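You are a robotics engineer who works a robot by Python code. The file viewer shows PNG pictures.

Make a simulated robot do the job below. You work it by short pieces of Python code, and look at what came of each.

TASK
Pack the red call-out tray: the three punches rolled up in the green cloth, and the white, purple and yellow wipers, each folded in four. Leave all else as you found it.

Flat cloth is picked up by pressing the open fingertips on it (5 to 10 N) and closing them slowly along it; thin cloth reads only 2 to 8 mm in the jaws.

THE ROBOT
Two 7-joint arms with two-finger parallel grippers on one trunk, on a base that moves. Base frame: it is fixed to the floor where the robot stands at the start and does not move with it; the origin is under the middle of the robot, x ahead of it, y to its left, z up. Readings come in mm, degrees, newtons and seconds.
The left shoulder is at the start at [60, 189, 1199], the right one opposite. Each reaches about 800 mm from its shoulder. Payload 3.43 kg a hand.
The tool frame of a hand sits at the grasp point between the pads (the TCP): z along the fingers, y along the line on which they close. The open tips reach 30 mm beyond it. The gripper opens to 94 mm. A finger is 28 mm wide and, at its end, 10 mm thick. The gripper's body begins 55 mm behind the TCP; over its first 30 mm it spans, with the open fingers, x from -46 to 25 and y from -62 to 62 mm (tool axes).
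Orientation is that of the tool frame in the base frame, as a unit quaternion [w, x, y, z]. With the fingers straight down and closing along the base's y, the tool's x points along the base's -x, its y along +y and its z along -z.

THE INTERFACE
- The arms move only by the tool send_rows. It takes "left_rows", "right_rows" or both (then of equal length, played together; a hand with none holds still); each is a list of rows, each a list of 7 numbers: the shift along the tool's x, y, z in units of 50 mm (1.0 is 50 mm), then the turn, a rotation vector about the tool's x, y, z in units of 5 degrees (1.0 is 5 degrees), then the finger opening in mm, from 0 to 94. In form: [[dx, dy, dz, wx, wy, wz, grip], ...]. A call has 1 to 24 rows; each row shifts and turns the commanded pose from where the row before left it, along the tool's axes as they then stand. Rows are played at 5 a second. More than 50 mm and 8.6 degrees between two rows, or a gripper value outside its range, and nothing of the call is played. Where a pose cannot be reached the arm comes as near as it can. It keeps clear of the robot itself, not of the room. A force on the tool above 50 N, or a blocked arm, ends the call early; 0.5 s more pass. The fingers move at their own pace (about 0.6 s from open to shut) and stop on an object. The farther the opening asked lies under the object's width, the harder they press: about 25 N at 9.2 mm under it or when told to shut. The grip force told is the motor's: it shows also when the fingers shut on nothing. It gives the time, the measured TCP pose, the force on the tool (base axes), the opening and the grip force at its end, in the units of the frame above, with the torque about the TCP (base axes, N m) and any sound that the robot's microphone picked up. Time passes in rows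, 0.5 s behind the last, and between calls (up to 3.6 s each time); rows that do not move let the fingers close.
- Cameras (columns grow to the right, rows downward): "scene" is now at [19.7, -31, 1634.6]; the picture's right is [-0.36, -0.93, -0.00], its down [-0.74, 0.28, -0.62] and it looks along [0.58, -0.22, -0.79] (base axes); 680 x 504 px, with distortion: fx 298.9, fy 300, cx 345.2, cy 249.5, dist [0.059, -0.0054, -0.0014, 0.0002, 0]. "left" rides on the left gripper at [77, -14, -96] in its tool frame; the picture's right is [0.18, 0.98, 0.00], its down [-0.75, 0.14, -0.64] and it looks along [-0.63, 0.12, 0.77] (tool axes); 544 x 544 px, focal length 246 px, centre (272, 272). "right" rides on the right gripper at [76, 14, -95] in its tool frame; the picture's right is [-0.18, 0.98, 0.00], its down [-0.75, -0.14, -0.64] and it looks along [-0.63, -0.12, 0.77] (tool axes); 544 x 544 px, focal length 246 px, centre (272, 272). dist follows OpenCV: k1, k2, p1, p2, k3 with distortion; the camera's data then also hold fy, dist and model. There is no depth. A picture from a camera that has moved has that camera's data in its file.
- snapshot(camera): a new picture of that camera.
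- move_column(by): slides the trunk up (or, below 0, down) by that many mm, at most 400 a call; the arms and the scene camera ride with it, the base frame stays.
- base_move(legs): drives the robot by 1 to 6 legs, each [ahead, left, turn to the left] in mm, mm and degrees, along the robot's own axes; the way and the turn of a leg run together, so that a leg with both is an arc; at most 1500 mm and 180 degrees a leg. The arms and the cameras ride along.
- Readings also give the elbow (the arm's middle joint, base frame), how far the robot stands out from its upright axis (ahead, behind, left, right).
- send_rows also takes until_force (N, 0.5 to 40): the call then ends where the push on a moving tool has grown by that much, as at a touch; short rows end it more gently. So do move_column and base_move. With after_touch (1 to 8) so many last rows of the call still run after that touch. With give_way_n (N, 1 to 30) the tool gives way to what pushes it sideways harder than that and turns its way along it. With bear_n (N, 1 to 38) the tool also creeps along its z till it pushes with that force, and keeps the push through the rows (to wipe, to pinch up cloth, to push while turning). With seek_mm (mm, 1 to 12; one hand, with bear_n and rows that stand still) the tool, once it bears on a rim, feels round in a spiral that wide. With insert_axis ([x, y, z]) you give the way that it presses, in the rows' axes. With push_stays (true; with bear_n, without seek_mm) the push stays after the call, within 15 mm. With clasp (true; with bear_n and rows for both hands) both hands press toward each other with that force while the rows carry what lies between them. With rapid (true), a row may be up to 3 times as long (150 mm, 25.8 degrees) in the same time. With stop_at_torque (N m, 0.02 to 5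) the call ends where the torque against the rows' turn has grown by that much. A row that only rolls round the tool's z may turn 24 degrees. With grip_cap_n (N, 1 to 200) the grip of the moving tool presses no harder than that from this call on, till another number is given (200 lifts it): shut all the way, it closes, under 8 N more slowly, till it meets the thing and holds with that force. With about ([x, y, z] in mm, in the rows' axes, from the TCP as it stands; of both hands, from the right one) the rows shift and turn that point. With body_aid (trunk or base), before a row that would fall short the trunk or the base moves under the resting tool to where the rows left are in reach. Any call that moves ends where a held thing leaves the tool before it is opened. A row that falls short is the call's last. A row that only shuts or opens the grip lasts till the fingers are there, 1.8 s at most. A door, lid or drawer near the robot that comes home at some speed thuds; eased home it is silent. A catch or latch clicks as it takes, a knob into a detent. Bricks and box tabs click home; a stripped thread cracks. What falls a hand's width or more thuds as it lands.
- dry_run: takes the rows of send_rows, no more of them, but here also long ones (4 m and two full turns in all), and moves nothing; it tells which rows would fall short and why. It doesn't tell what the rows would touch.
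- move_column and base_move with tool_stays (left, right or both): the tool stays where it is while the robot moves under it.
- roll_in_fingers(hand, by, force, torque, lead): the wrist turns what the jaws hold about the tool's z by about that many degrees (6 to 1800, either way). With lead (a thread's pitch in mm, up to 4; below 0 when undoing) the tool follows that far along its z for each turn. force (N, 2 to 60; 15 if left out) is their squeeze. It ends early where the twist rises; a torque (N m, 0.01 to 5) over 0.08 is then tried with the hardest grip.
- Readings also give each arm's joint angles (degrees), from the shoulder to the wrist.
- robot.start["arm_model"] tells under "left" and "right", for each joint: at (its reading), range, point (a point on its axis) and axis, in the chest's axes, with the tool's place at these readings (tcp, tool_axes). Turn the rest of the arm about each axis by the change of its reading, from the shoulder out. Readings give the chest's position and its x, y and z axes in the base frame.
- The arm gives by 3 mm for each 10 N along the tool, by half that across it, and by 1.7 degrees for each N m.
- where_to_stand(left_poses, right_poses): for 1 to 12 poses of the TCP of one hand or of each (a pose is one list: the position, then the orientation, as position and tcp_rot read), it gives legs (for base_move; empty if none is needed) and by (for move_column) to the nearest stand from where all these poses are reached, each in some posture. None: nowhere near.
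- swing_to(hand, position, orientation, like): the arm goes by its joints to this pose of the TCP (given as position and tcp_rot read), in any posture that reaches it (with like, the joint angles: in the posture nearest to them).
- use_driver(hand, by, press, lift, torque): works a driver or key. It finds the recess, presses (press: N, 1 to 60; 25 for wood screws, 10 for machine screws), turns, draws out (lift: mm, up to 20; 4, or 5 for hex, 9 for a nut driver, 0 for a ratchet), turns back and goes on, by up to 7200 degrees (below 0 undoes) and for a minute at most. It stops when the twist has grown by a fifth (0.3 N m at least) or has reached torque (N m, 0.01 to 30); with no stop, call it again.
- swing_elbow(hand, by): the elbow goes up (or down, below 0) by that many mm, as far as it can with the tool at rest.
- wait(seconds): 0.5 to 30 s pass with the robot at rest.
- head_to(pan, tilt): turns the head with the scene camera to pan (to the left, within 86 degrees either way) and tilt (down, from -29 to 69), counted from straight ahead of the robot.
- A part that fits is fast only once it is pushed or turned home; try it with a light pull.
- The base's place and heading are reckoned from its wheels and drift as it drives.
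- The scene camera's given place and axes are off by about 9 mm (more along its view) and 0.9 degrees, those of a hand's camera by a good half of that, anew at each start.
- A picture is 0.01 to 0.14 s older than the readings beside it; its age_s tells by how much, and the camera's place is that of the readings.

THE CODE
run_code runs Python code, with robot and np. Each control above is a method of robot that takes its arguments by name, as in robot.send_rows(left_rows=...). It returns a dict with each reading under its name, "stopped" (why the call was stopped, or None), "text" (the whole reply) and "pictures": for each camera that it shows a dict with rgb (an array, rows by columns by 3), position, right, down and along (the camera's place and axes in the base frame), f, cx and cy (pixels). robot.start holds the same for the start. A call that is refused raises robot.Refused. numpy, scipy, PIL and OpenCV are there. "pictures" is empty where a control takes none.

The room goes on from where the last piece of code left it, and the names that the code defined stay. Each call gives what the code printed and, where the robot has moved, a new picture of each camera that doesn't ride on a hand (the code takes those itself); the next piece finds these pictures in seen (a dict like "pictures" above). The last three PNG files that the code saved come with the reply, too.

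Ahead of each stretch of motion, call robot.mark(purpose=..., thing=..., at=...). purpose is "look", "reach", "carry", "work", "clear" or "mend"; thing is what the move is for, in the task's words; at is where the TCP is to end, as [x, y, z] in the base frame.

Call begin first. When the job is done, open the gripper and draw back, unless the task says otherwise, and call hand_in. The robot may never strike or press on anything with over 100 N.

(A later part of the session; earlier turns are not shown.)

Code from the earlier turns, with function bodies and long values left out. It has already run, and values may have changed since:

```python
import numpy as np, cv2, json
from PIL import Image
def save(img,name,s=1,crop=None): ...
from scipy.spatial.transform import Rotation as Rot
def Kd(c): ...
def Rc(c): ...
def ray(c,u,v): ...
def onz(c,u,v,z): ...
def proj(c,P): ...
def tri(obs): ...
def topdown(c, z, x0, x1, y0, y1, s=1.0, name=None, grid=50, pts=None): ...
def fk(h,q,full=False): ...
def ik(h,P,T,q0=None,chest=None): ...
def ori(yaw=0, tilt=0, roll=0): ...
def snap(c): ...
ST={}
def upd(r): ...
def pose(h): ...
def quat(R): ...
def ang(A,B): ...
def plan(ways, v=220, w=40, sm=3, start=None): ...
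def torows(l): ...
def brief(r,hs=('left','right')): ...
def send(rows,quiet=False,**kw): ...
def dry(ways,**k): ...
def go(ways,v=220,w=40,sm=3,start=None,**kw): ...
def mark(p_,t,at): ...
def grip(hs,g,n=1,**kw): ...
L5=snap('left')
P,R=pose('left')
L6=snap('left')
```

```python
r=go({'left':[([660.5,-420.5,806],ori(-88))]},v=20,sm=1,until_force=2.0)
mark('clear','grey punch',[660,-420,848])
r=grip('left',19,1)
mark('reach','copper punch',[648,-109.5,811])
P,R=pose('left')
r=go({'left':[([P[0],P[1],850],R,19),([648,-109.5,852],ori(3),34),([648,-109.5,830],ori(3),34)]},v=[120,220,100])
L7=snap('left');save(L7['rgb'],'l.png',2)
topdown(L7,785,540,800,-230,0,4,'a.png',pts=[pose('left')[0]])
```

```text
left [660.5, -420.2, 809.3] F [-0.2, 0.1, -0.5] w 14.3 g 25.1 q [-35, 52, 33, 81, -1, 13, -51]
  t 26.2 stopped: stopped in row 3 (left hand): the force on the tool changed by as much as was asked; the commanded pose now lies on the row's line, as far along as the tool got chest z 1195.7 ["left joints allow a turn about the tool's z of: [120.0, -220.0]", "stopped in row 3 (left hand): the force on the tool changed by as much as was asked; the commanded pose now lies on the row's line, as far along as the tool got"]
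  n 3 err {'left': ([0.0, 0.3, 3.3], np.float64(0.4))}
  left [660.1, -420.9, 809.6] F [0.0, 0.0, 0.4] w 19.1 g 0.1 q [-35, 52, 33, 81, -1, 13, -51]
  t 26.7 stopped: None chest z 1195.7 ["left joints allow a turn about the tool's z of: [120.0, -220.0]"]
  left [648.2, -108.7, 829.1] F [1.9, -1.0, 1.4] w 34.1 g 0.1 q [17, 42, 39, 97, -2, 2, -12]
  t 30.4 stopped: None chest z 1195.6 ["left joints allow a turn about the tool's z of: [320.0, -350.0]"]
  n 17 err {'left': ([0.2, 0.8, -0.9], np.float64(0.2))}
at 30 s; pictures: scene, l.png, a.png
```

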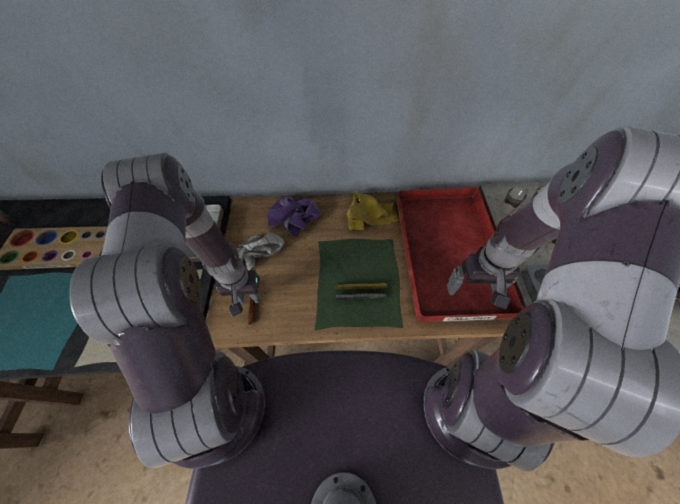

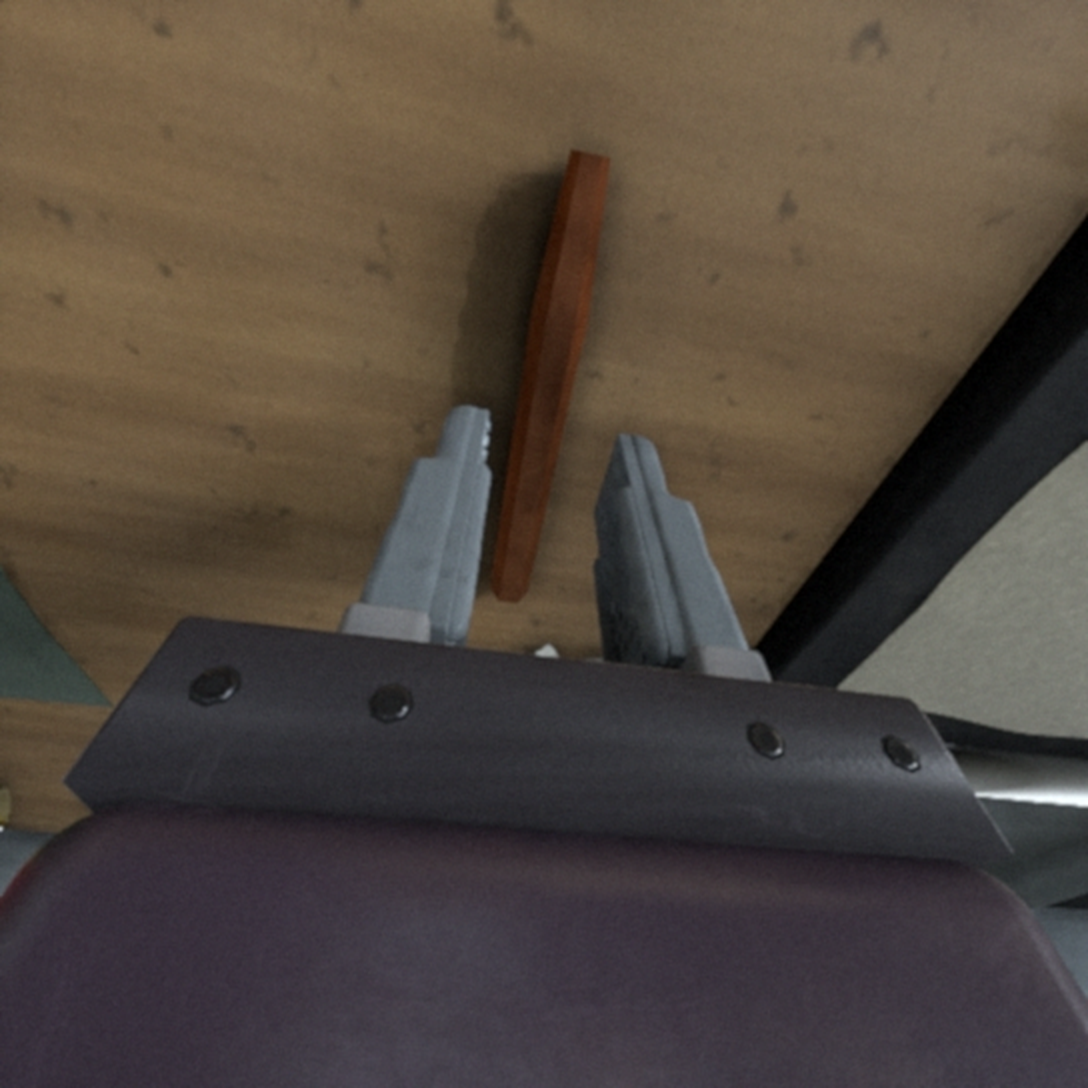

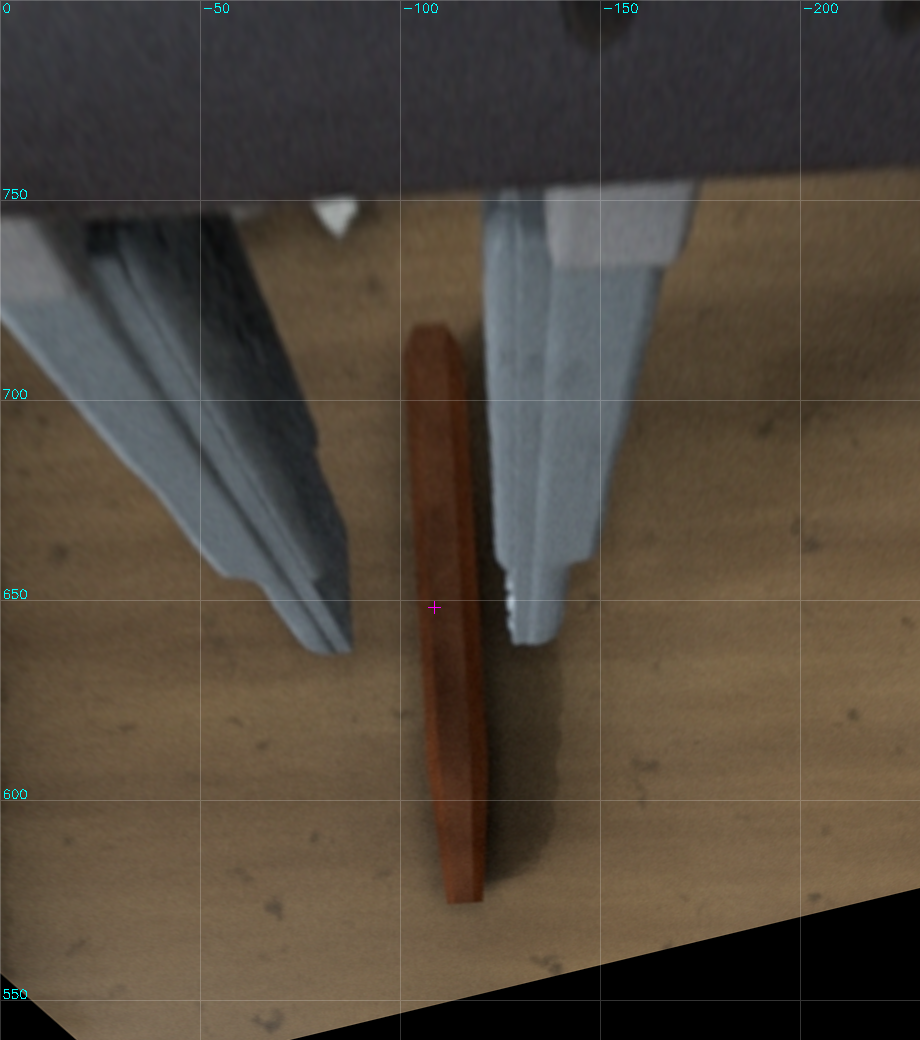

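```python
r=go({'left':[([650,-110.5,810.5],ori(3.4),34)]},v=80,sm=2)
r=grip('left',0,1)
assert 10<ST['left_gripper_width']<20
mark('carry','copper punch',[675,-428,823])
P,R=pose('left')
r=go({'left':[([P[0],P[1],855],R),([675,-428,858],ori(-88)),([675,-428,829],ori(-88))]},v=[150,220,100])
L8=snap('left');save(L8['rgb'],'l.png',2)
topdown(L8,786,600,760,-540,-300,4,'a.png',pts=[pose('left')[0]])
```

```text
left [650.2, -110.6, 810.9] F [1.5, -0.7, 1.4] w 34.1 g 0.1 q [16, 44, 41, 93, 4, 1, -17]
  t 31.4 stopped: None chest z 1195.6 ["left joints allow a turn about the tool's z of: [320.0, -340.0]"]
  n 3 err {'left': ([0.2, -0.1, 0.4], np.float64(0.2))}
  left [650.2, -110.4, 811.1] F [2.2, -0.7, 1.7] w 14.3 g 24.6 q [16, 44, 41, 93, 4, 1, -17]
  t 32.0 stopped: None chest z 1195.6 ["left joints allow a turn about the tool's z of: [320.0, -340.0]"]
  left [674.4, -428.3, 829.3] F [0.0, -0.2, -1.6] w 14.3 g 24.9 q [-35, 51, 32, 80, 1, 17, -54]
  t 35.9 stopped: None chest z 1195.8 ["left joints allow a turn about the tool's z of: [120.0, -220.0]"]
  n 17 err {'left': ([-0.6, -0.3, 0.3], np.float64(0.3))}
at 36 s; pictures: scene, l.png, a.png
```

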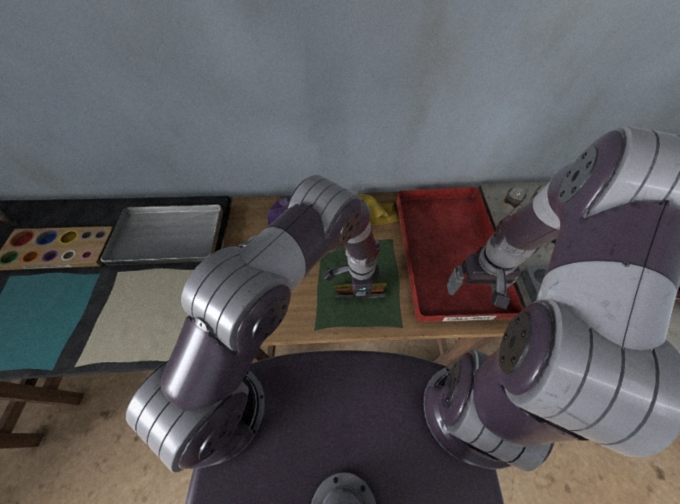

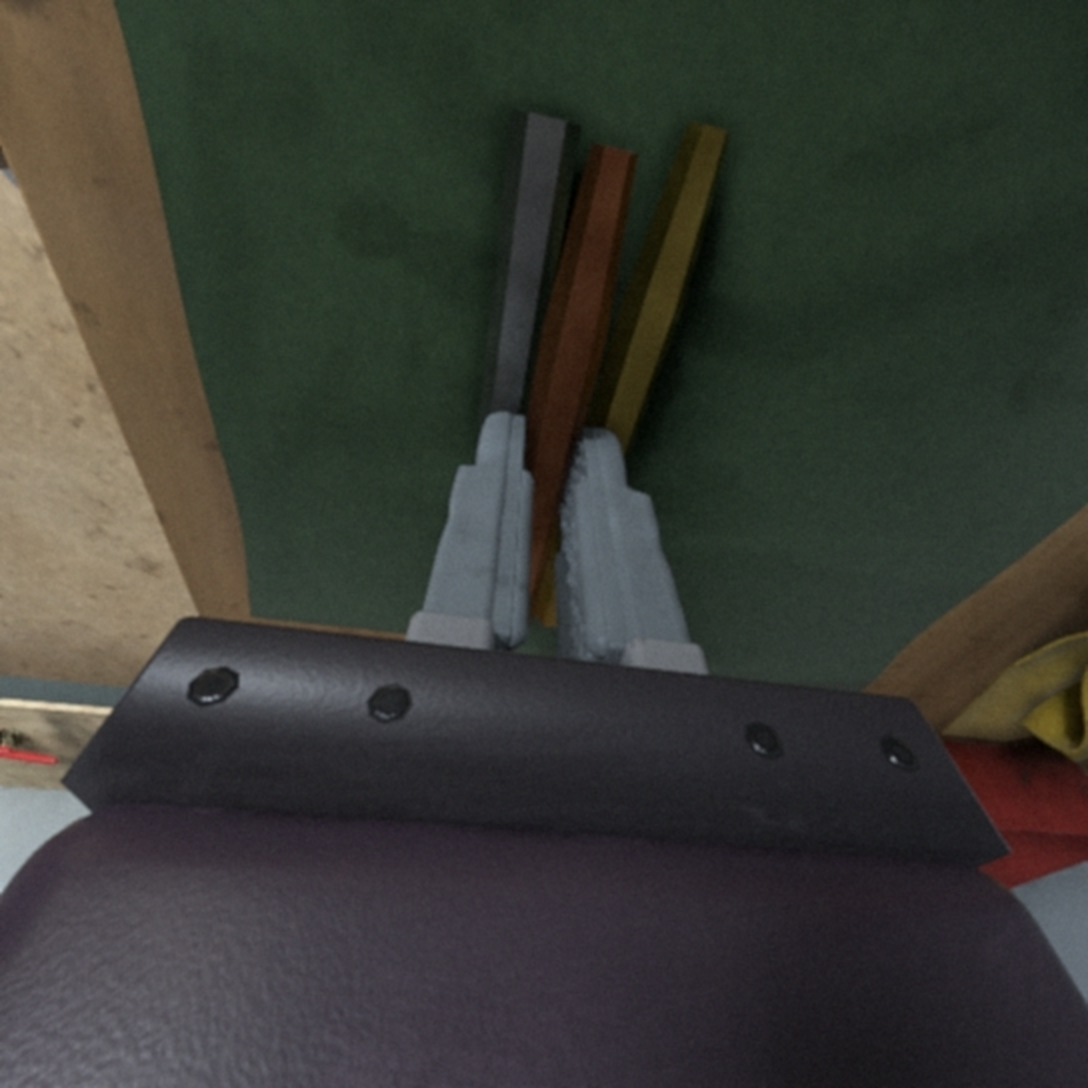

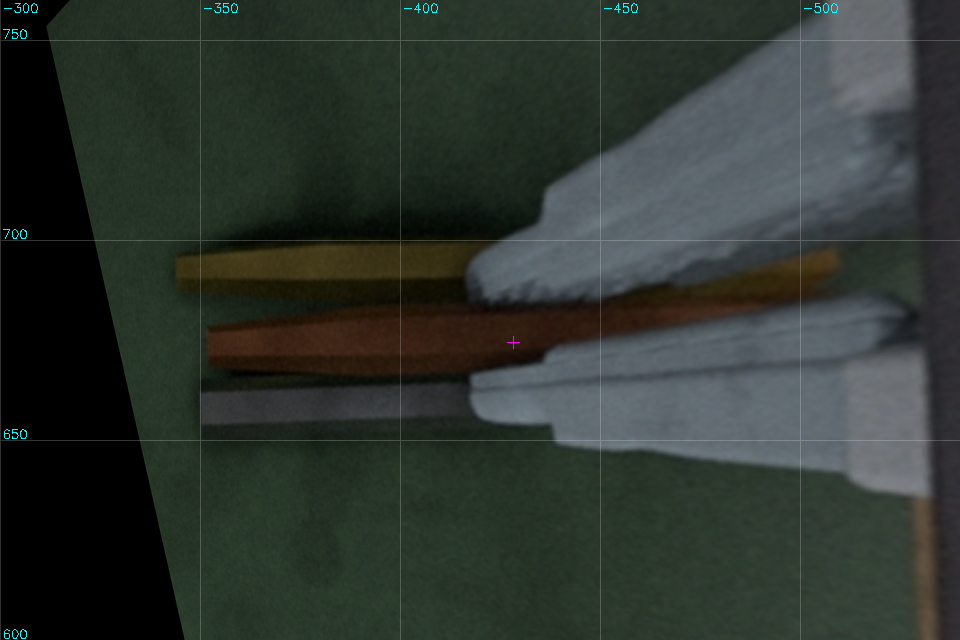

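```python
r=go({'left':[([676.3,-428,826],ori(-88)),([676.3,-428,816],ori(-88))]},v=20,sm=1,until_force=2.0)
mark('clear','copper punch',[676,-428,860])
r=grip('left',20,1)
P,R=pose('left')
way={'left':[([P[0],P[1],862],R,24),([585,-340,862],ori(-88),34)],
     'right':[([612,-665,945],ori(20),80),([590,-510,862],ori(92),34)]}
t=dry(way,v=[100,200])
mark('reach','near edge of the green cloth',[585,-340,808])
if 'every row is in reach' in t and 'short' not in t:
    r=go(way,v=[100,200])
    L9=snap('left');R9=snap('right');save(L9['rgb'],'l.png',1.5);save(R9['rgb'],'r.png',1.5)
    a=topdown(L9,779,520,760,-600,-260,3,'a.png',pts=[pose('left')[0],pose('right')[0]])
    b=topdown(R9,779,520,760,-600,-260,3,'b.png',pts=[pose('left')[0],pose('right')[0]])
    Image.fromarray(np.vstack([np.array(Image.open('a.png')),np.array(Image.open('b.png'))])).save('c.png');save(L9['rgb'],'l.png',1.5);save(R9['rgb'],'r.png',1.5)
```

```text
left [676.0, -428.0, 821.5] F [-0.3, 0.0, 0.4] w 14.3 g 24.6 q [-35, 52, 32, 79, 0, 17, -54]
  t 37.3 stopped: stopped in row 4 (left hand): the force on the tool changed by as much as was asked; the commanded pose now lies on the row's line, as far along as the tool got chest z 1195.8 ["left joints allow a turn about the tool's z of: [120.0, -220.0]", "stopped in row 4 (left hand): the force on the tool changed by as much as was asked; the commanded pose now lies on the row's line, as far along as the tool got"]
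  n 4 err {'left': ([-0.3, 0.0, 5.5], np.float64(0.4))}
  left [676.0, -428.6, 821.7] F [0.1, 0.2, -0.2] w 20.2 g 0.1 q [-35, 52, 31, 79, 0, 17, -54]
  t 37.9 stopped: None chest z 1195.8 ["left joints allow a turn about the tool's z of: [120.0, -220.0]"]
14 rows: every row is in reach
  left [584.0, -338.7, 861.9] F [-0.1, 0.0, -0.1] w 33.2 g 0.1 q [-31, 27, 50, 102, -2, 1, -55]
  right [588.6, -509.1, 862.0] F [0.7, -0.7, 2.5] w 35.2 g 0.2 q [-16, 13, 69, 94, -4, 4, -73]
  t 41.3 stopped: None chest z 1193.0 ["left joints allow a turn about the tool's z of: [280.0, -360.0]", "right joints allow a turn about the tool's z of: [360.0, -260.0]"]
  n 14 err {'left': ([-1.0, 1.3, -0.1], np.float64(0.3)), 'right': ([-1.4, 0.9, 0.0], np.float64(0.3))}
at 41 s; pictures: scene, c.png, l.png, r.png
```

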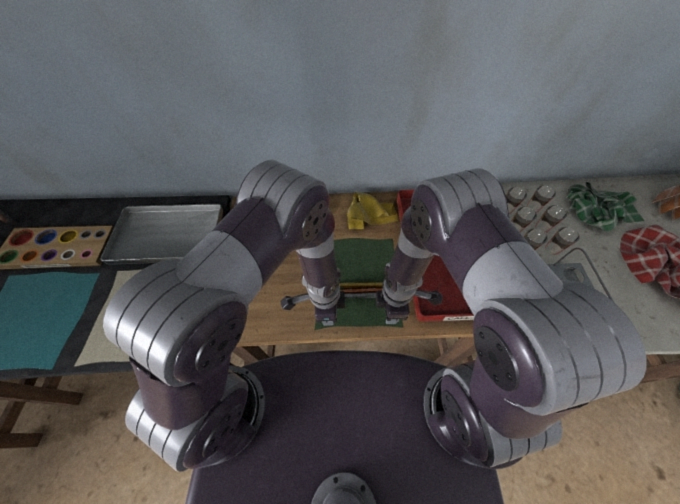

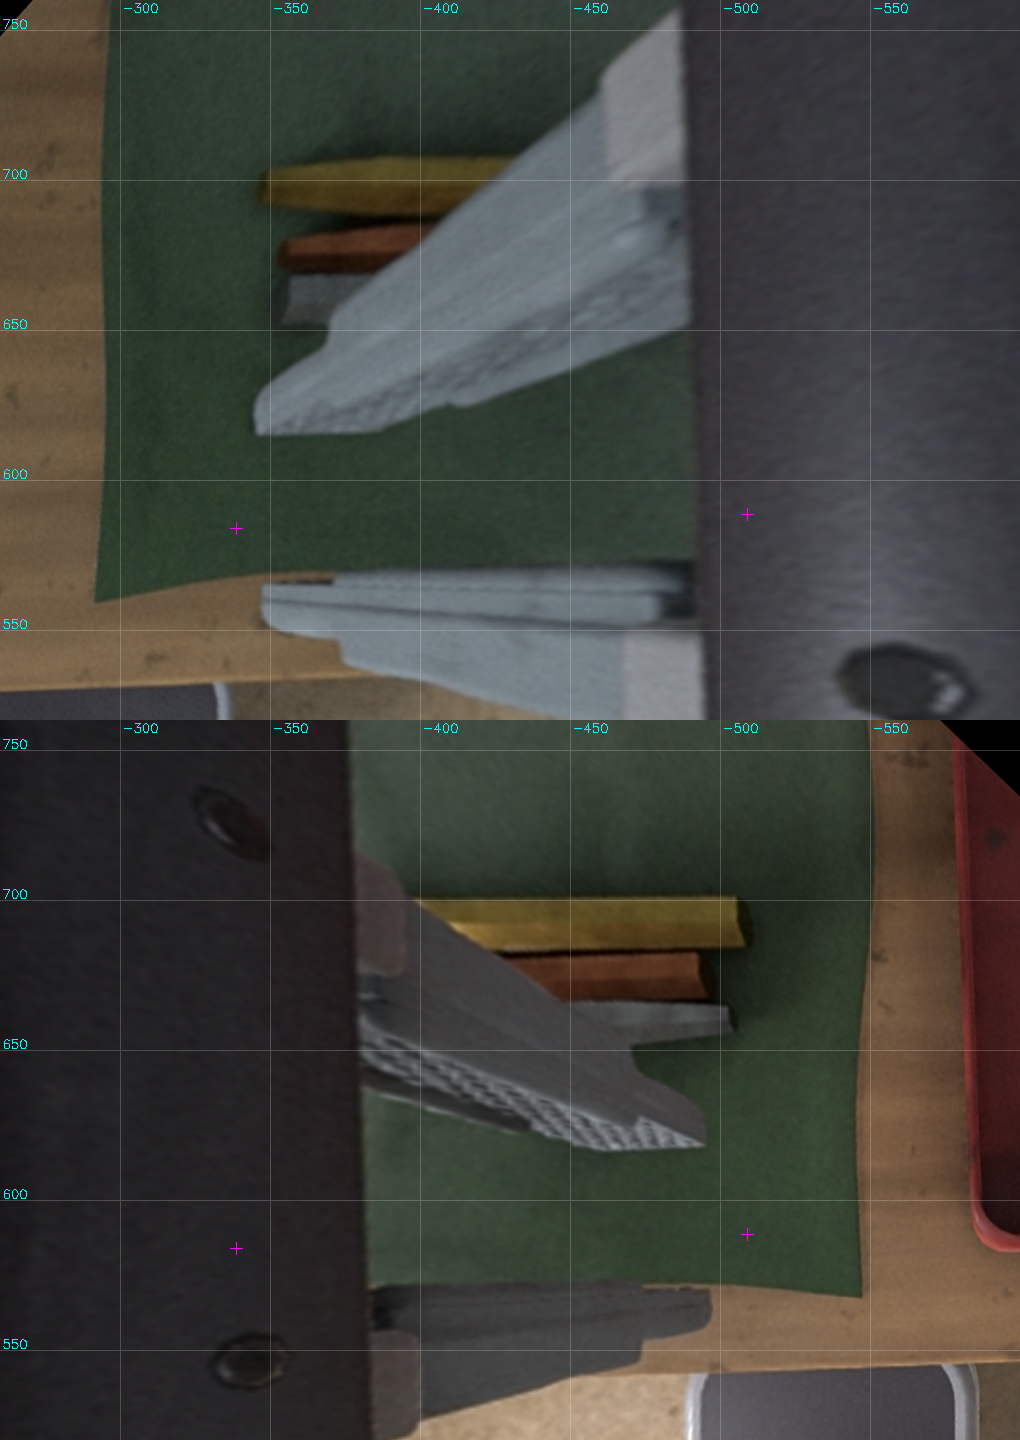

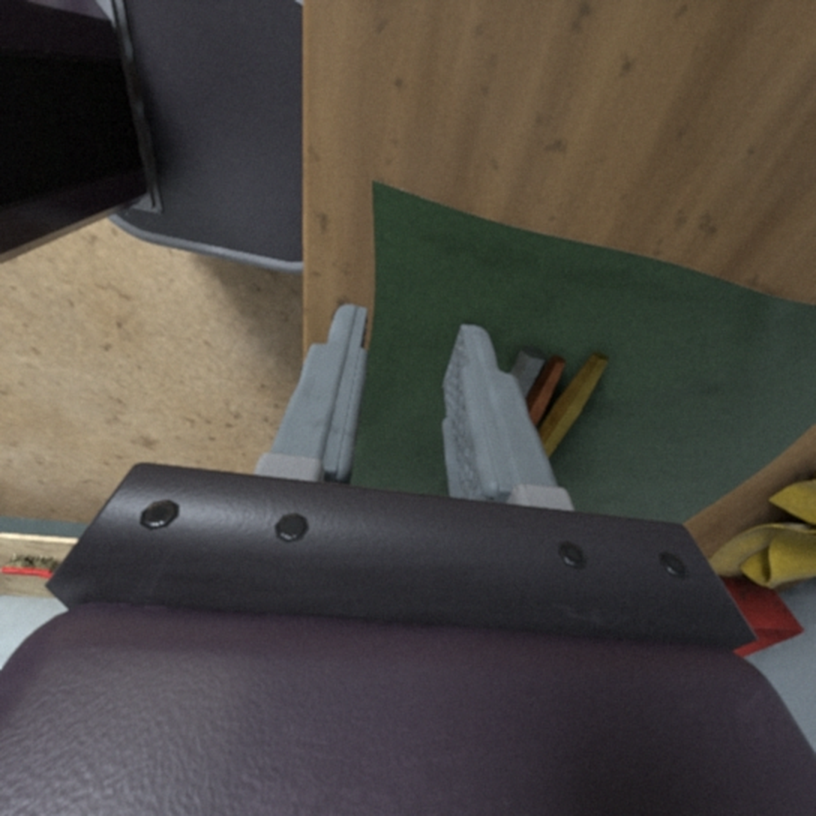

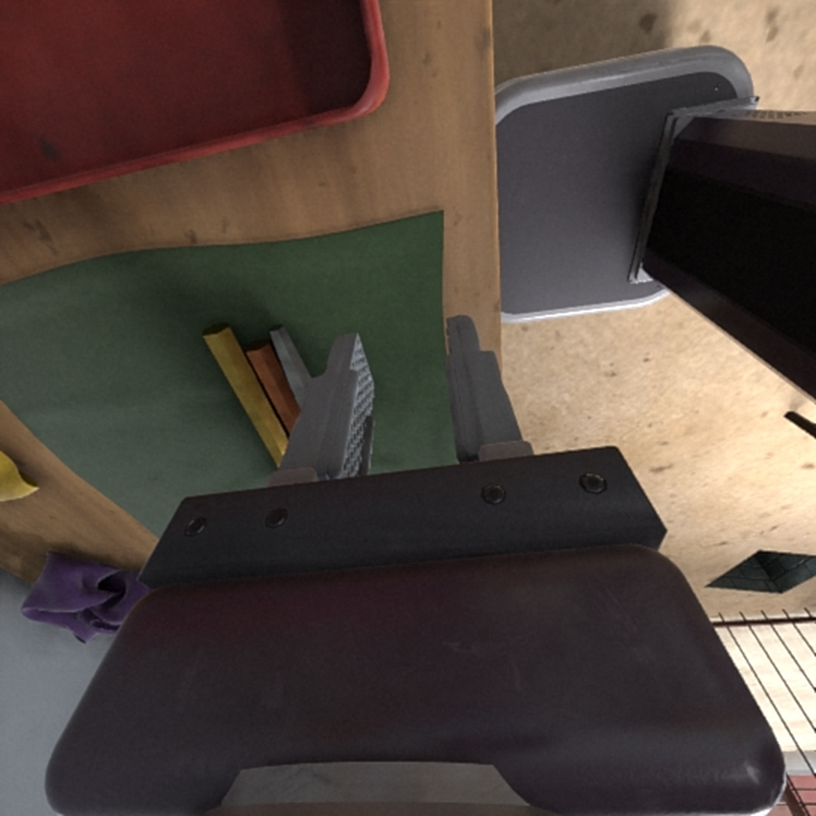

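```python
r=go({'left':[([589,-340,812],ori(-88),30)],'right':[([591,-510,813],ori(92),30)]},v=100,sm=2)
def rowsof(h,steps):
    # steps: list of (dP in base axes, grip)
    R=pose(h)[1];return [[float(x) for x in np.r_[R.T@np.array(d,float)/50,0,0,0,g]] for d,g in steps]
mark('work','near edge of the green cloth',[602,-340,807])
r=send({h:[[0,0,0,0,0,0,30]]*4 for h in('left','right')},bear_n=7)
```

```text
left [589.4, -340.1, 811.7] F [0.1, 0.2, -0.1] w 30.1 g 0.1 q [-30, 41, 45, 98, -1, -4, -56]
  right [591.7, -510.7, 813.5] F [1.3, -1.0, 2.4] w 29.3 g 0.0 q [-15, 24, 71, 85, -4, -1, -73]
  t 43.9 stopped: None chest z 1192.6 ["left joints allow a turn about the tool's z of: [270.0, -360.0]", "right joints allow a turn about the tool's z of: [360.0, -260.0]"]
  n 4 err {'left': ([0.4, -0.1, -0.3], np.float64(0.2)), 'right': ([0.7, -0.7, 0.5], np.float64(0.4))}
  left [589.4, -340.3, 809.8] F [-0.2, -0.9, 8.4] w 30.1 g 0.5 q [-30, 42, 45, 98, -2, -4, -56]
  right [591.3, -510.5, 811.5] F [1.4, -1.3, 3.2] w 29.0 g 0.0 q [-15, 26, 68, 87, -6, -2, -71]
  t 44.9 stopped: None chest z 1192.8 ["left joints allow a turn about the tool's z of: [270.0, -360.0]", "right joints allow a turn about the tool's z of: [360.0, -260.0]"]
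at 45 s; pictures: scene
```

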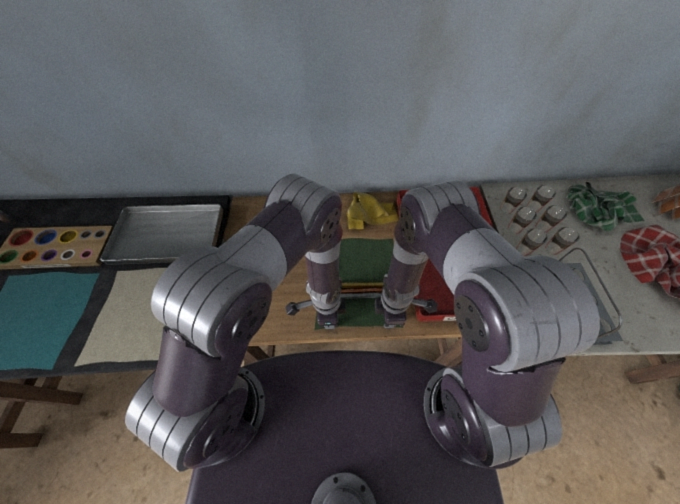

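```python
def pinch_rows(h,g0,fix=None,pre=3,step=5,frac=1.0):
    # fix: base direction toward the finger that is to stay put
    st=[((0,0,0),g0)]*pre;g=g0
    gs=list(np.arange(g0-step,9,-step))+[4,0]
    for x in gs:
        d=np.zeros(3) if fix is None else np.array(fix,float)*frac*(g-max(x,3))/2
        st.append((d,x));g=max(x,3)
    st.append(((0,0,0),0))
    return rowsof(h,st)
r=send({'right':pinch_rows('right',30,[1,0,0],pre=4)},bear_n=7)
brief(r,['left'])
R10=snap('right');save(R10['rgb'],'r.png',2)
```

```text
right [604.6, -510.2, 811.2] F [0.3, 0.2, 3.9] w 2.0 g 24.9 q [-14, 29, 65, 87, -7, 0, -70]
  t 47.5 stopped: None chest z 1192.7 ["right joints allow a turn about the tool's z of: [360.0, -250.0]"]
  left [589.3, -340.5, 809.8] F [0.1, 0.5, 7.9] w 30.1 g 0.0 q [-30, 41, 45, 98, -1, -4, -56]
  t 47.5 stopped: None chest z 1192.7 ["right joints allow a turn about the tool's z of: [360.0, -250.0]"]
at 48 s; pictures: scene, r.png
```

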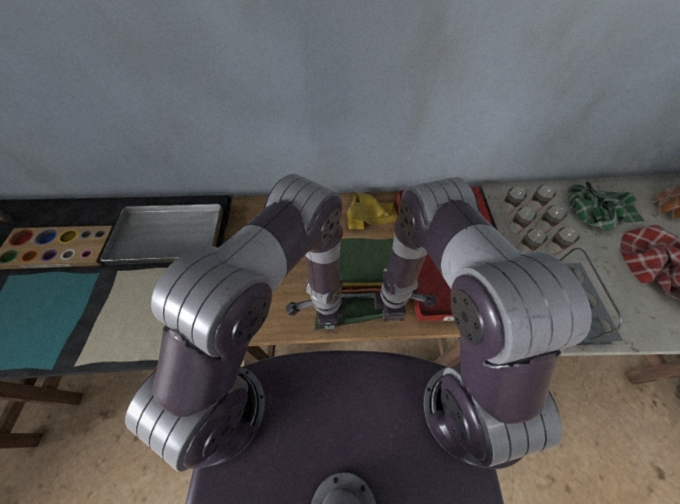

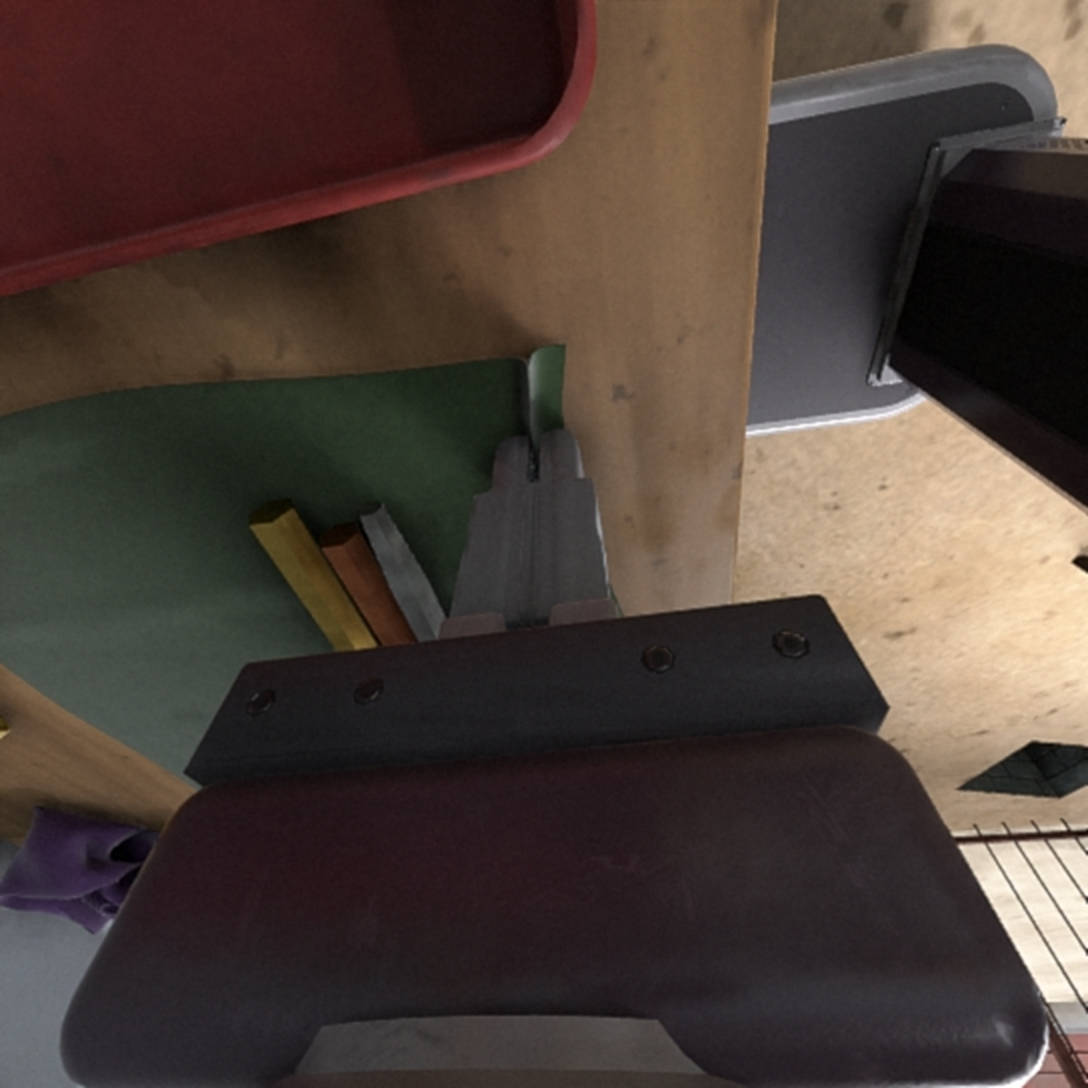

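```python
r=send({'left':pinch_rows('left',30,[1,0,0],pre=1)},bear_n=7)
L10=snap('left');save(L10['rgb'],'l.png',2)
def hor(h,pitch,yaw0=2):
    # fingers closing along x; pitch>0: fingers point ahead (+x), <0: back toward the robot
    return Rot.from_euler('z',yaw0,degrees=True).as_matrix()@Rot.from_euler('y',-pitch,degrees=True).as_matrix()@ori(-90 if h=='left' else 90)
def tcp(tip,R): return np.array(tip,float)-30*R[:,2]
Y={'left':-340,'right':-510};DX={'left':-1.5,'right':1.5}
arc=[((608,797),-3),((628,818),-14),((655,822),-26),((680,811),-38),((690,801),-45)]
way={h:[(tcp([x+DX[h],Y[h],z],hor(h,a)),hor(h,a),0) for (x,z),a in arc] for h in Y}
dry(way,v=70,w=30)
```

```text
left [602.7, -340.4, 809.5] F [-0.2, 1.9, 6.0] w 2.0 g 25.0 q [-29, 43, 43, 97, -4, -2, -54]
  t 49.7 stopped: None chest z 1192.7 ["left joints allow a turn about the tool's z of: [270.0, -230.0]"]
12 rows: left hand would fall short: row 7, 9, 11 (row 7: joint 3, 5 at its end (1 is at the shoulder); short by 15.0 mm and 5.0 degrees; no clear posture reaches the last pose from here; it does with the base 100.0 mm ahead and 0.0 to the left; it does with the tool turned by [-7.0, -11.0, 8.0] degrees about the base axes; with body_aid the robot looks for a place from which the rows are in reach)
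right hand would fall short: row 9, 10, 11, 12 (row 9: joint 6 at its end (1 is at the shoulder); short by 7.0 mm and 2.0 degrees; no clear posture reaches the last pose from here; it does with the base 200.0 mm ahead and 0.0 to the left; it does with the tool turned by [1.0, -30.0, 0.0] degrees about the base axes; with body_aid the robot looks for a place from which the rows are in reach)
at 50 s; pictures: scene, l.png
```

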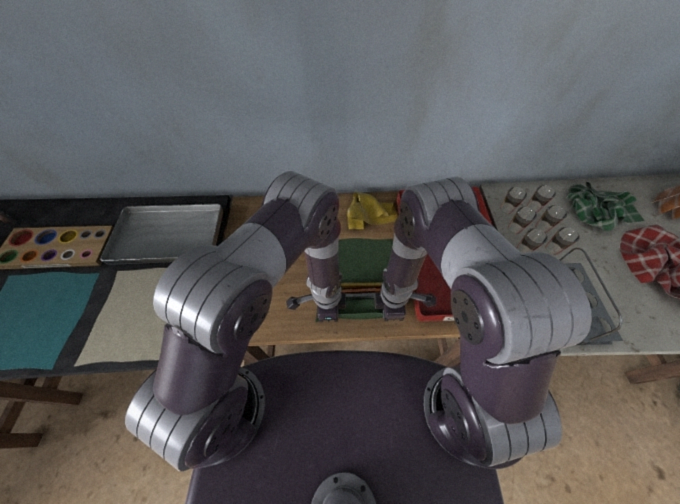

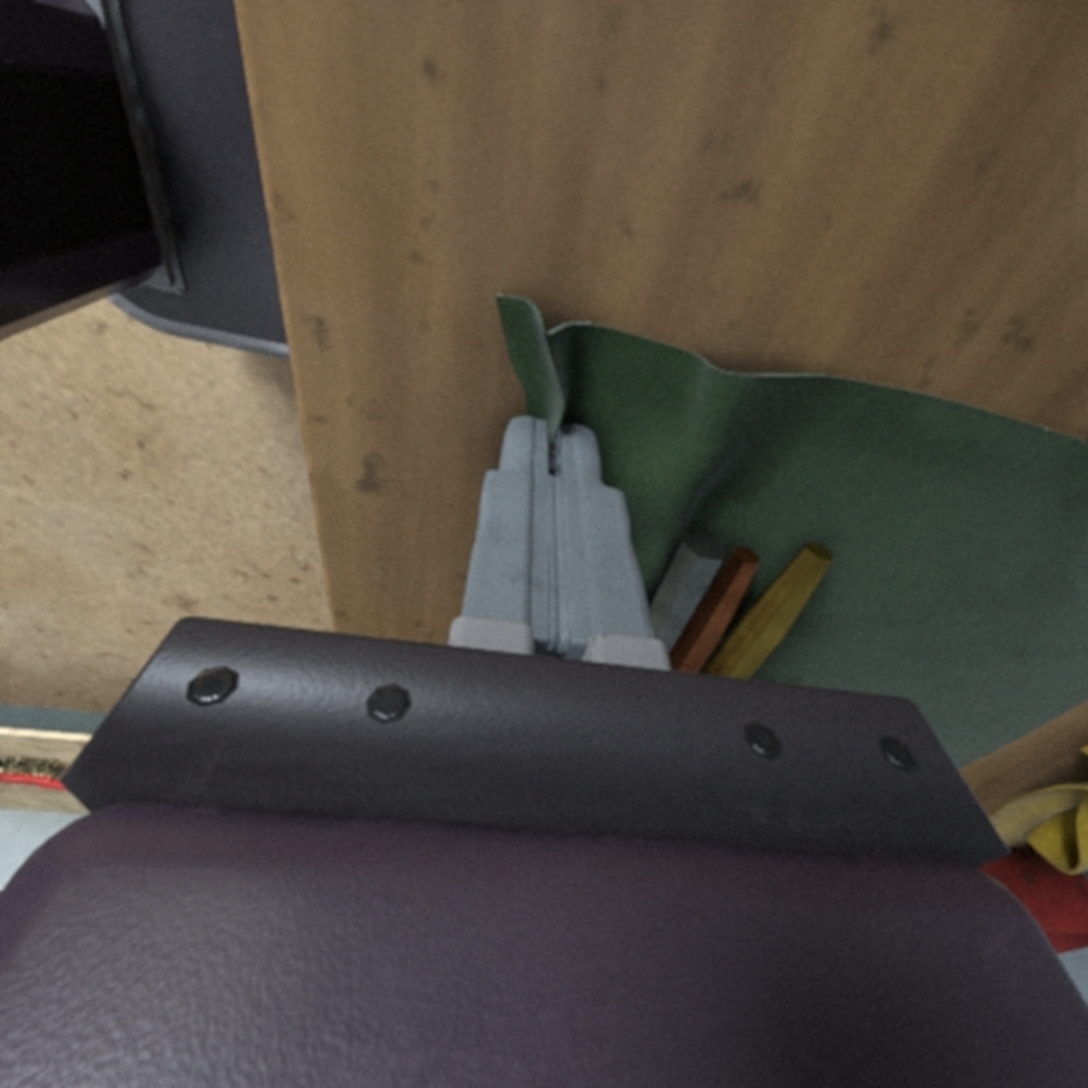

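```python
for amax in (-15,-22,-30):
    arc=[((609,797),0.05),((628,817),.3),((655,821),.6),((680,812),.85),((693,800),1)]
    way={h:[(tcp([x+DX[h],Y[h],z],hor(h,a*amax)),hor(h,a*amax),0) for (x,z),a in arc] for h in Y}
    print(amax);dry(way,v=70,w=30)
```

```text
-15
11 rows: left hand would fall short: row 7, 8, 9, 10 (row 7: joint 5 at its end (1 is at the shoulder); short by 11.0 mm and 2.0 degrees; another posture of the arm reaches the last pose; with body_aid the robot looks for a place from which the rows are in reach)
-22
12 rows: left hand would fall short: row 7, 8, 9, 10, 11 (row 7: joint 5 at its end (1 is at the shoulder); short by 8.0 mm and 2.0 degrees; another posture of the arm reaches the last pose; with body_aid the robot looks for a place from which the rows are in reach)
-30
12 rows: left hand would fall short: row 7, 8, 9, 10 (row 7: joint 5 at its end (1 is at the shoulder); short by 13.0 mm and 3.0 degrees; no clear posture reaches the last pose from here; it does with the base 100.0 mm ahead and 0.0 to the left; it does with the tool turned by [10.0, -10.0, -5.0] degrees about the base axes; with body_aid the robot looks for a place from which the rows are in reach)
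at 50 s; pictures: scene
```

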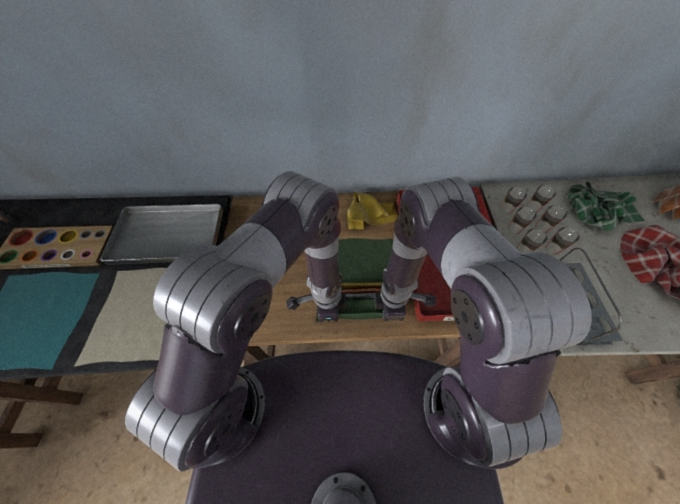

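```python
def shoulder(h): 
    c=np.array(ST['chest position']);return c+np.array([58.5,189 if h=='left' else -189,0])
def lean(h,P,yaw,a):
    # a>0: fingers point away from the shoulder, within the arm's plane
    d=np.array(P[:2],float)-shoulder(h)[:2];d/=np.linalg.norm(d)
    return Rot.from_rotvec(np.array([d[1],-d[0],0])*np.radians(a)).as_matrix()@ori(yaw)
YW={'left':-88,'right':92}
for amax in (-22,-30,-35):
    way={h:[(tcp([x+DX[h],Y[h],z],lean(h,[x,Y[h]],YW[h],a*amax)),lean(h,[x,Y[h]],YW[h],a*amax),0) for (x,z),a in arc] for h in Y}
    print(amax);dry(way,v=70,w=30)
```

```text
-22
12 rows: every row is in reach
-30
12 rows: left hand would fall short: row 11, 12 (row 11: joint 6 at its end (1 is at the shoulder); short by 6.0 mm and 1.0 degrees; no clear posture reaches the last pose from here; it does with the base 100.0 mm ahead and 0.0 to the left; it does with the tool turned by [9.0, -9.0, -7.0] degrees about the base axes; with body_aid the robot looks for a place from which the rows are in reach)
-35
12 rows: left hand would fall short: row 10, 11, 12 (row 10: joint 6 at its end (1 is at the shoulder); short by 11.0 mm and 3.0 degrees; no clear posture reaches the last pose from here; it does with the base 100.0 mm ahead and 0.0 to the left; it does with the tool turned by [0.0, -15.0, -4.0] degrees about the base axes; with body_aid the robot looks for a place from which the rows are in reach)
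right hand would fall short: row 10, 11, 12 (row 10: joint 6 at its end (1 is at the shoulder); short by 4.0 mm and 1.0 degrees; no clear posture reaches the last pose from here; it does with the base 100.0 mm ahead and 0.0 to the left; it does with the tool turned by [1.0, -15.0, 1.0] degrees about the base axes; with body_aid the robot looks for a place from which the rows are in reach)
at 50 s; pictures: scene
```

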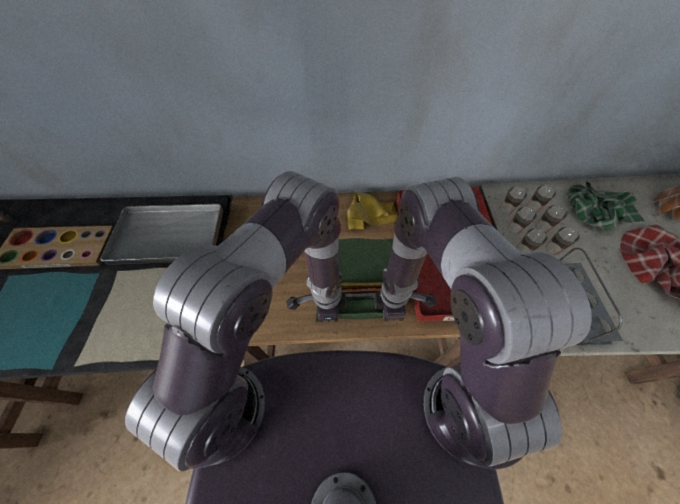

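```python
amax=-22
arc=[((609,797),0.05),((628,817),.3),((655,821),.6),((680,812),.85),((693,801),1)]
way={h:[(tcp([x+DX[h],Y[h],z],lean(h,[x,Y[h]],YW[h],a*amax)),lean(h,[x,Y[h]],YW[h],a*amax),0) for (x,z),a in arc] for h in Y}
mark('work','green cloth: first turn over the punches',way['left'][-1][0])
r=go(way,v=70,w=30)
def both(s=1.5):
    global Lc,Rc_,Sc
    Lc=snap('left');Rc_=snap('right');Sc=snap('scene');save(Lc['rgb'],'l.png',s);save(Rc_['rgb'],'r.png',s)
both(2)
```

```text
left [702.7, -342.8, 826.8] F [-0.4, 0.2, 0.0] w 2.0 g 25.3 q [-22, 65, 18, 71, 0, 48, -66]
  right [705.2, -507.9, 828.2] F [2.3, -1.8, 2.2] w 2.0 g 25.6 q [-11, 69, 5, 85, 0, 43, -82]
  t 52.7 stopped: None chest z 1192.9 ["left joints allow a turn about the tool's z of: [100.0, -230.0]", "right joints allow a turn about the tool's z of: [250.0, -90.0]"]
  n 12 err {'left': ([0.8, 1.5, -2.0], np.float64(0.7)), 'right': ([-0.3, 0.0, -0.6], np.float64(0.2))}
at 53 s; pictures: scene, l.png, r.png
```

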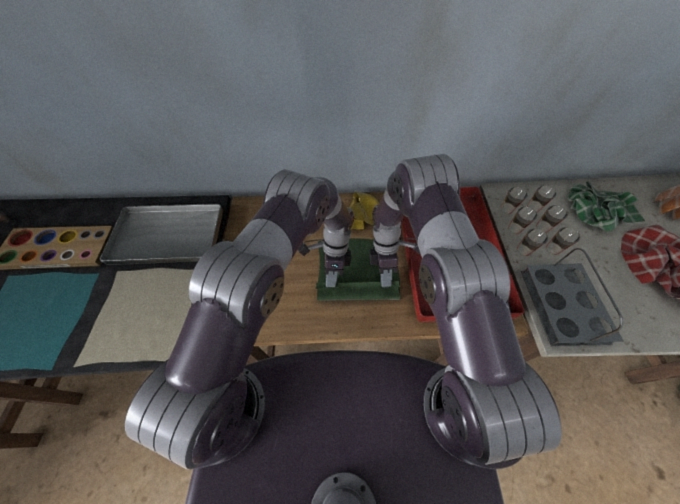

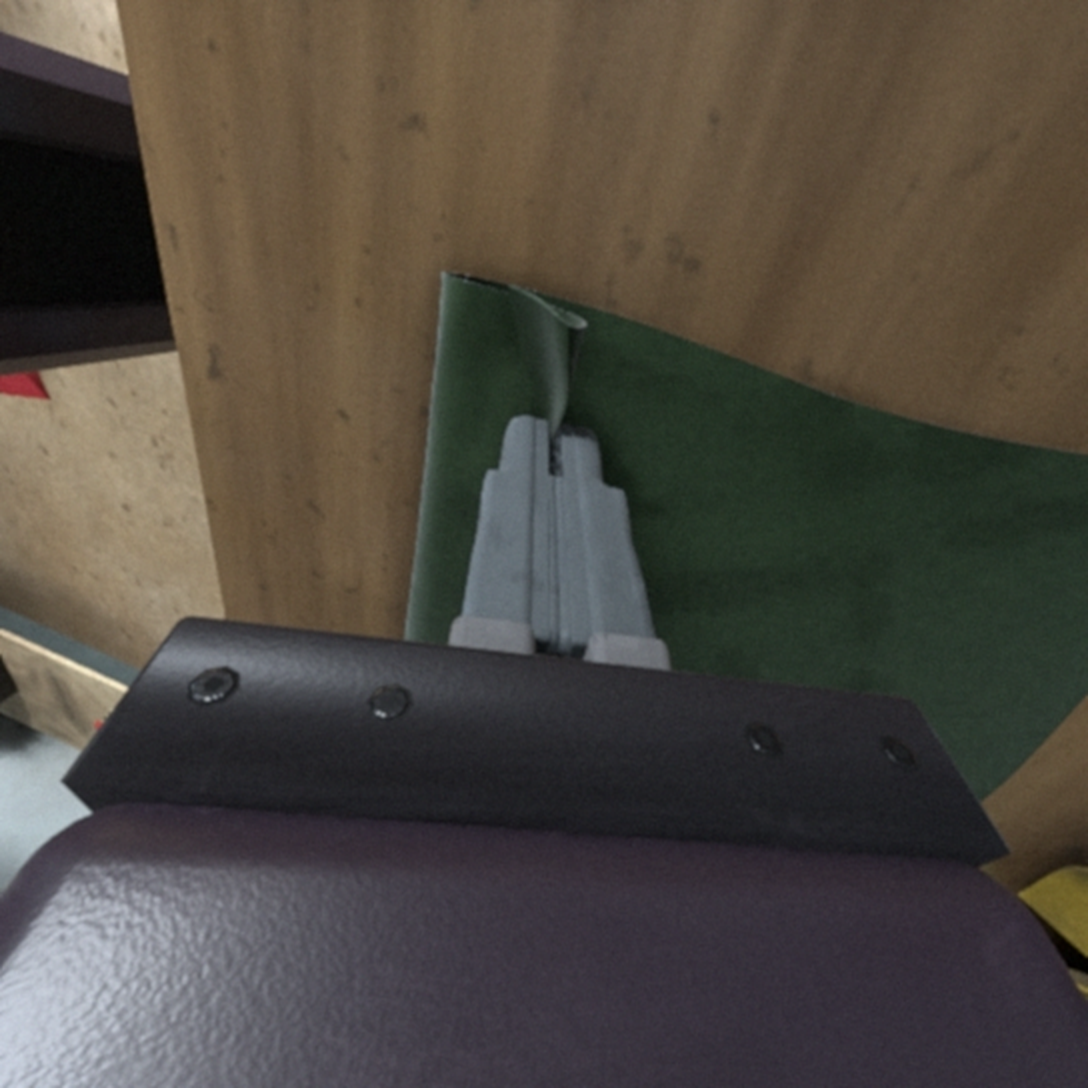

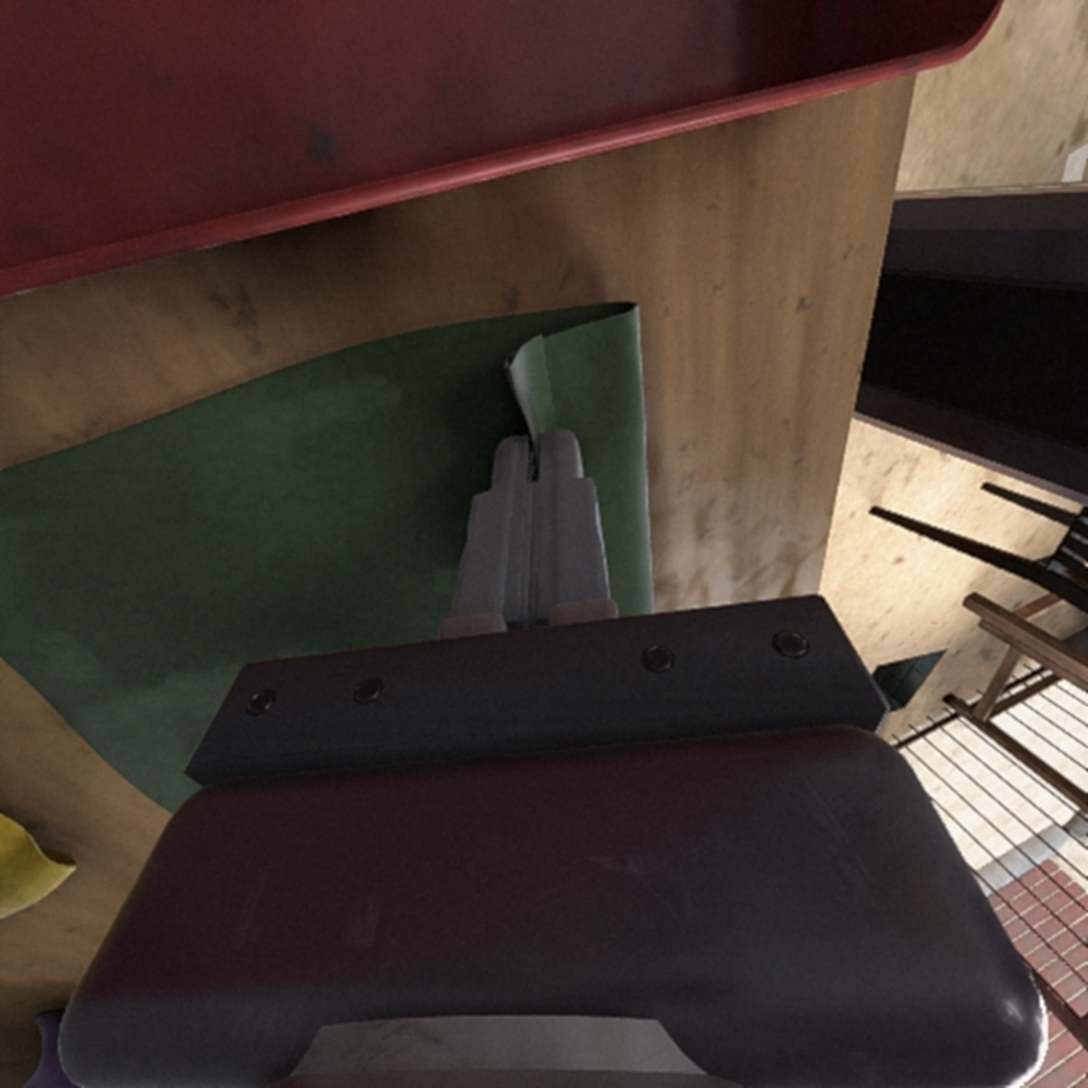

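```python
mark('clear','green cloth',[730,-340,835])
way={}
for h in Y:
    P,R=pose(h)
    way[h]=[(P+[6,0,1],R,16),(P+[30,0,4],R,30),([790,Y[h],856],lean(h,[790,Y[h]],YW[h],-6),30),([838,Y[h],852],ori(YW[h]),30)]
t=dry(way,v=[30,70,160,160])
if 'short' not in t:
    r=go({h:way[h][:2] for h in Y},v=[30,70],sm=1)
    mark('reach','far edge of the green cloth',[838,-340,810])
    r=go({h:way[h][2:] for h in Y},v=160)
    both()
    def two(z,x0,x1,y0,y1,s,name='c.png',vert=True):
        pts=[pose('left')[0],pose('right')[0]]
        topdown(Lc,z,x0,x1,y0,y1,s,'/tmp/a.png',pts=pts);topdown(Rc_,z,x0,x1,y0,y1,s,'/tmp/b.png',pts=pts)
        Image.fromarray((np.vstack if vert else np.hstack)([np.array(Image.open('/tmp/a.png')),np.array(Image.open('/tmp/b.png'))])).save(name)
    two(780,630,900,-600,-260,2.5)
```

```text
9 rows: every row is in reach
  left [731.9, -343.1, 831.1] F [-0.5, 0.0, -0.1] w 30.1 g 0.1 q [-21, 69, 14, 64, 0, 54, -67]
  right [735.2, -507.0, 832.6] F [2.4, -1.9, 2.4] w 29.9 g 0.0 q [-10, 72, 3, 77, 0, 49, -82]
  t 53.9 stopped: None chest z 1192.9 ["left joints allow a turn about the tool's z of: [100.0, -240.0]", "right joints allow a turn about the tool's z of: [250.0, -90.0]"]
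  n 3 err {'left': ([-0.8, -0.3, 0.3], np.float64(0.2)), 'right': ([0.0, 0.9, 0.4], np.float64(0.1))}
  left [838.5, -340.7, 851.9] F [0.0, 0.1, -0.4] w 30.1 g 0.0 q [-16, 68, 13, 59, 0, 40, -71]
  right [838.1, -510.8, 851.6] F [1.2, -1.0, 2.2] w 29.9 g 0.0 q [-8, 70, 2, 73, 0, 34, -84]
  t 55.5 stopped: None chest z 1192.9 ["left joints allow a turn about the tool's z of: [100.0, -240.0]", "right joints allow a turn about the tool's z of: [250.0, -80.0]"]
  n 6 err {'left': ([0.5, -0.7, -0.1], np.float64(0.5)), 'right': ([0.1, -0.8, -0.4], np.float64(0.3))}
at 56 s; pictures: scene, a.png, b.png, c.png
```

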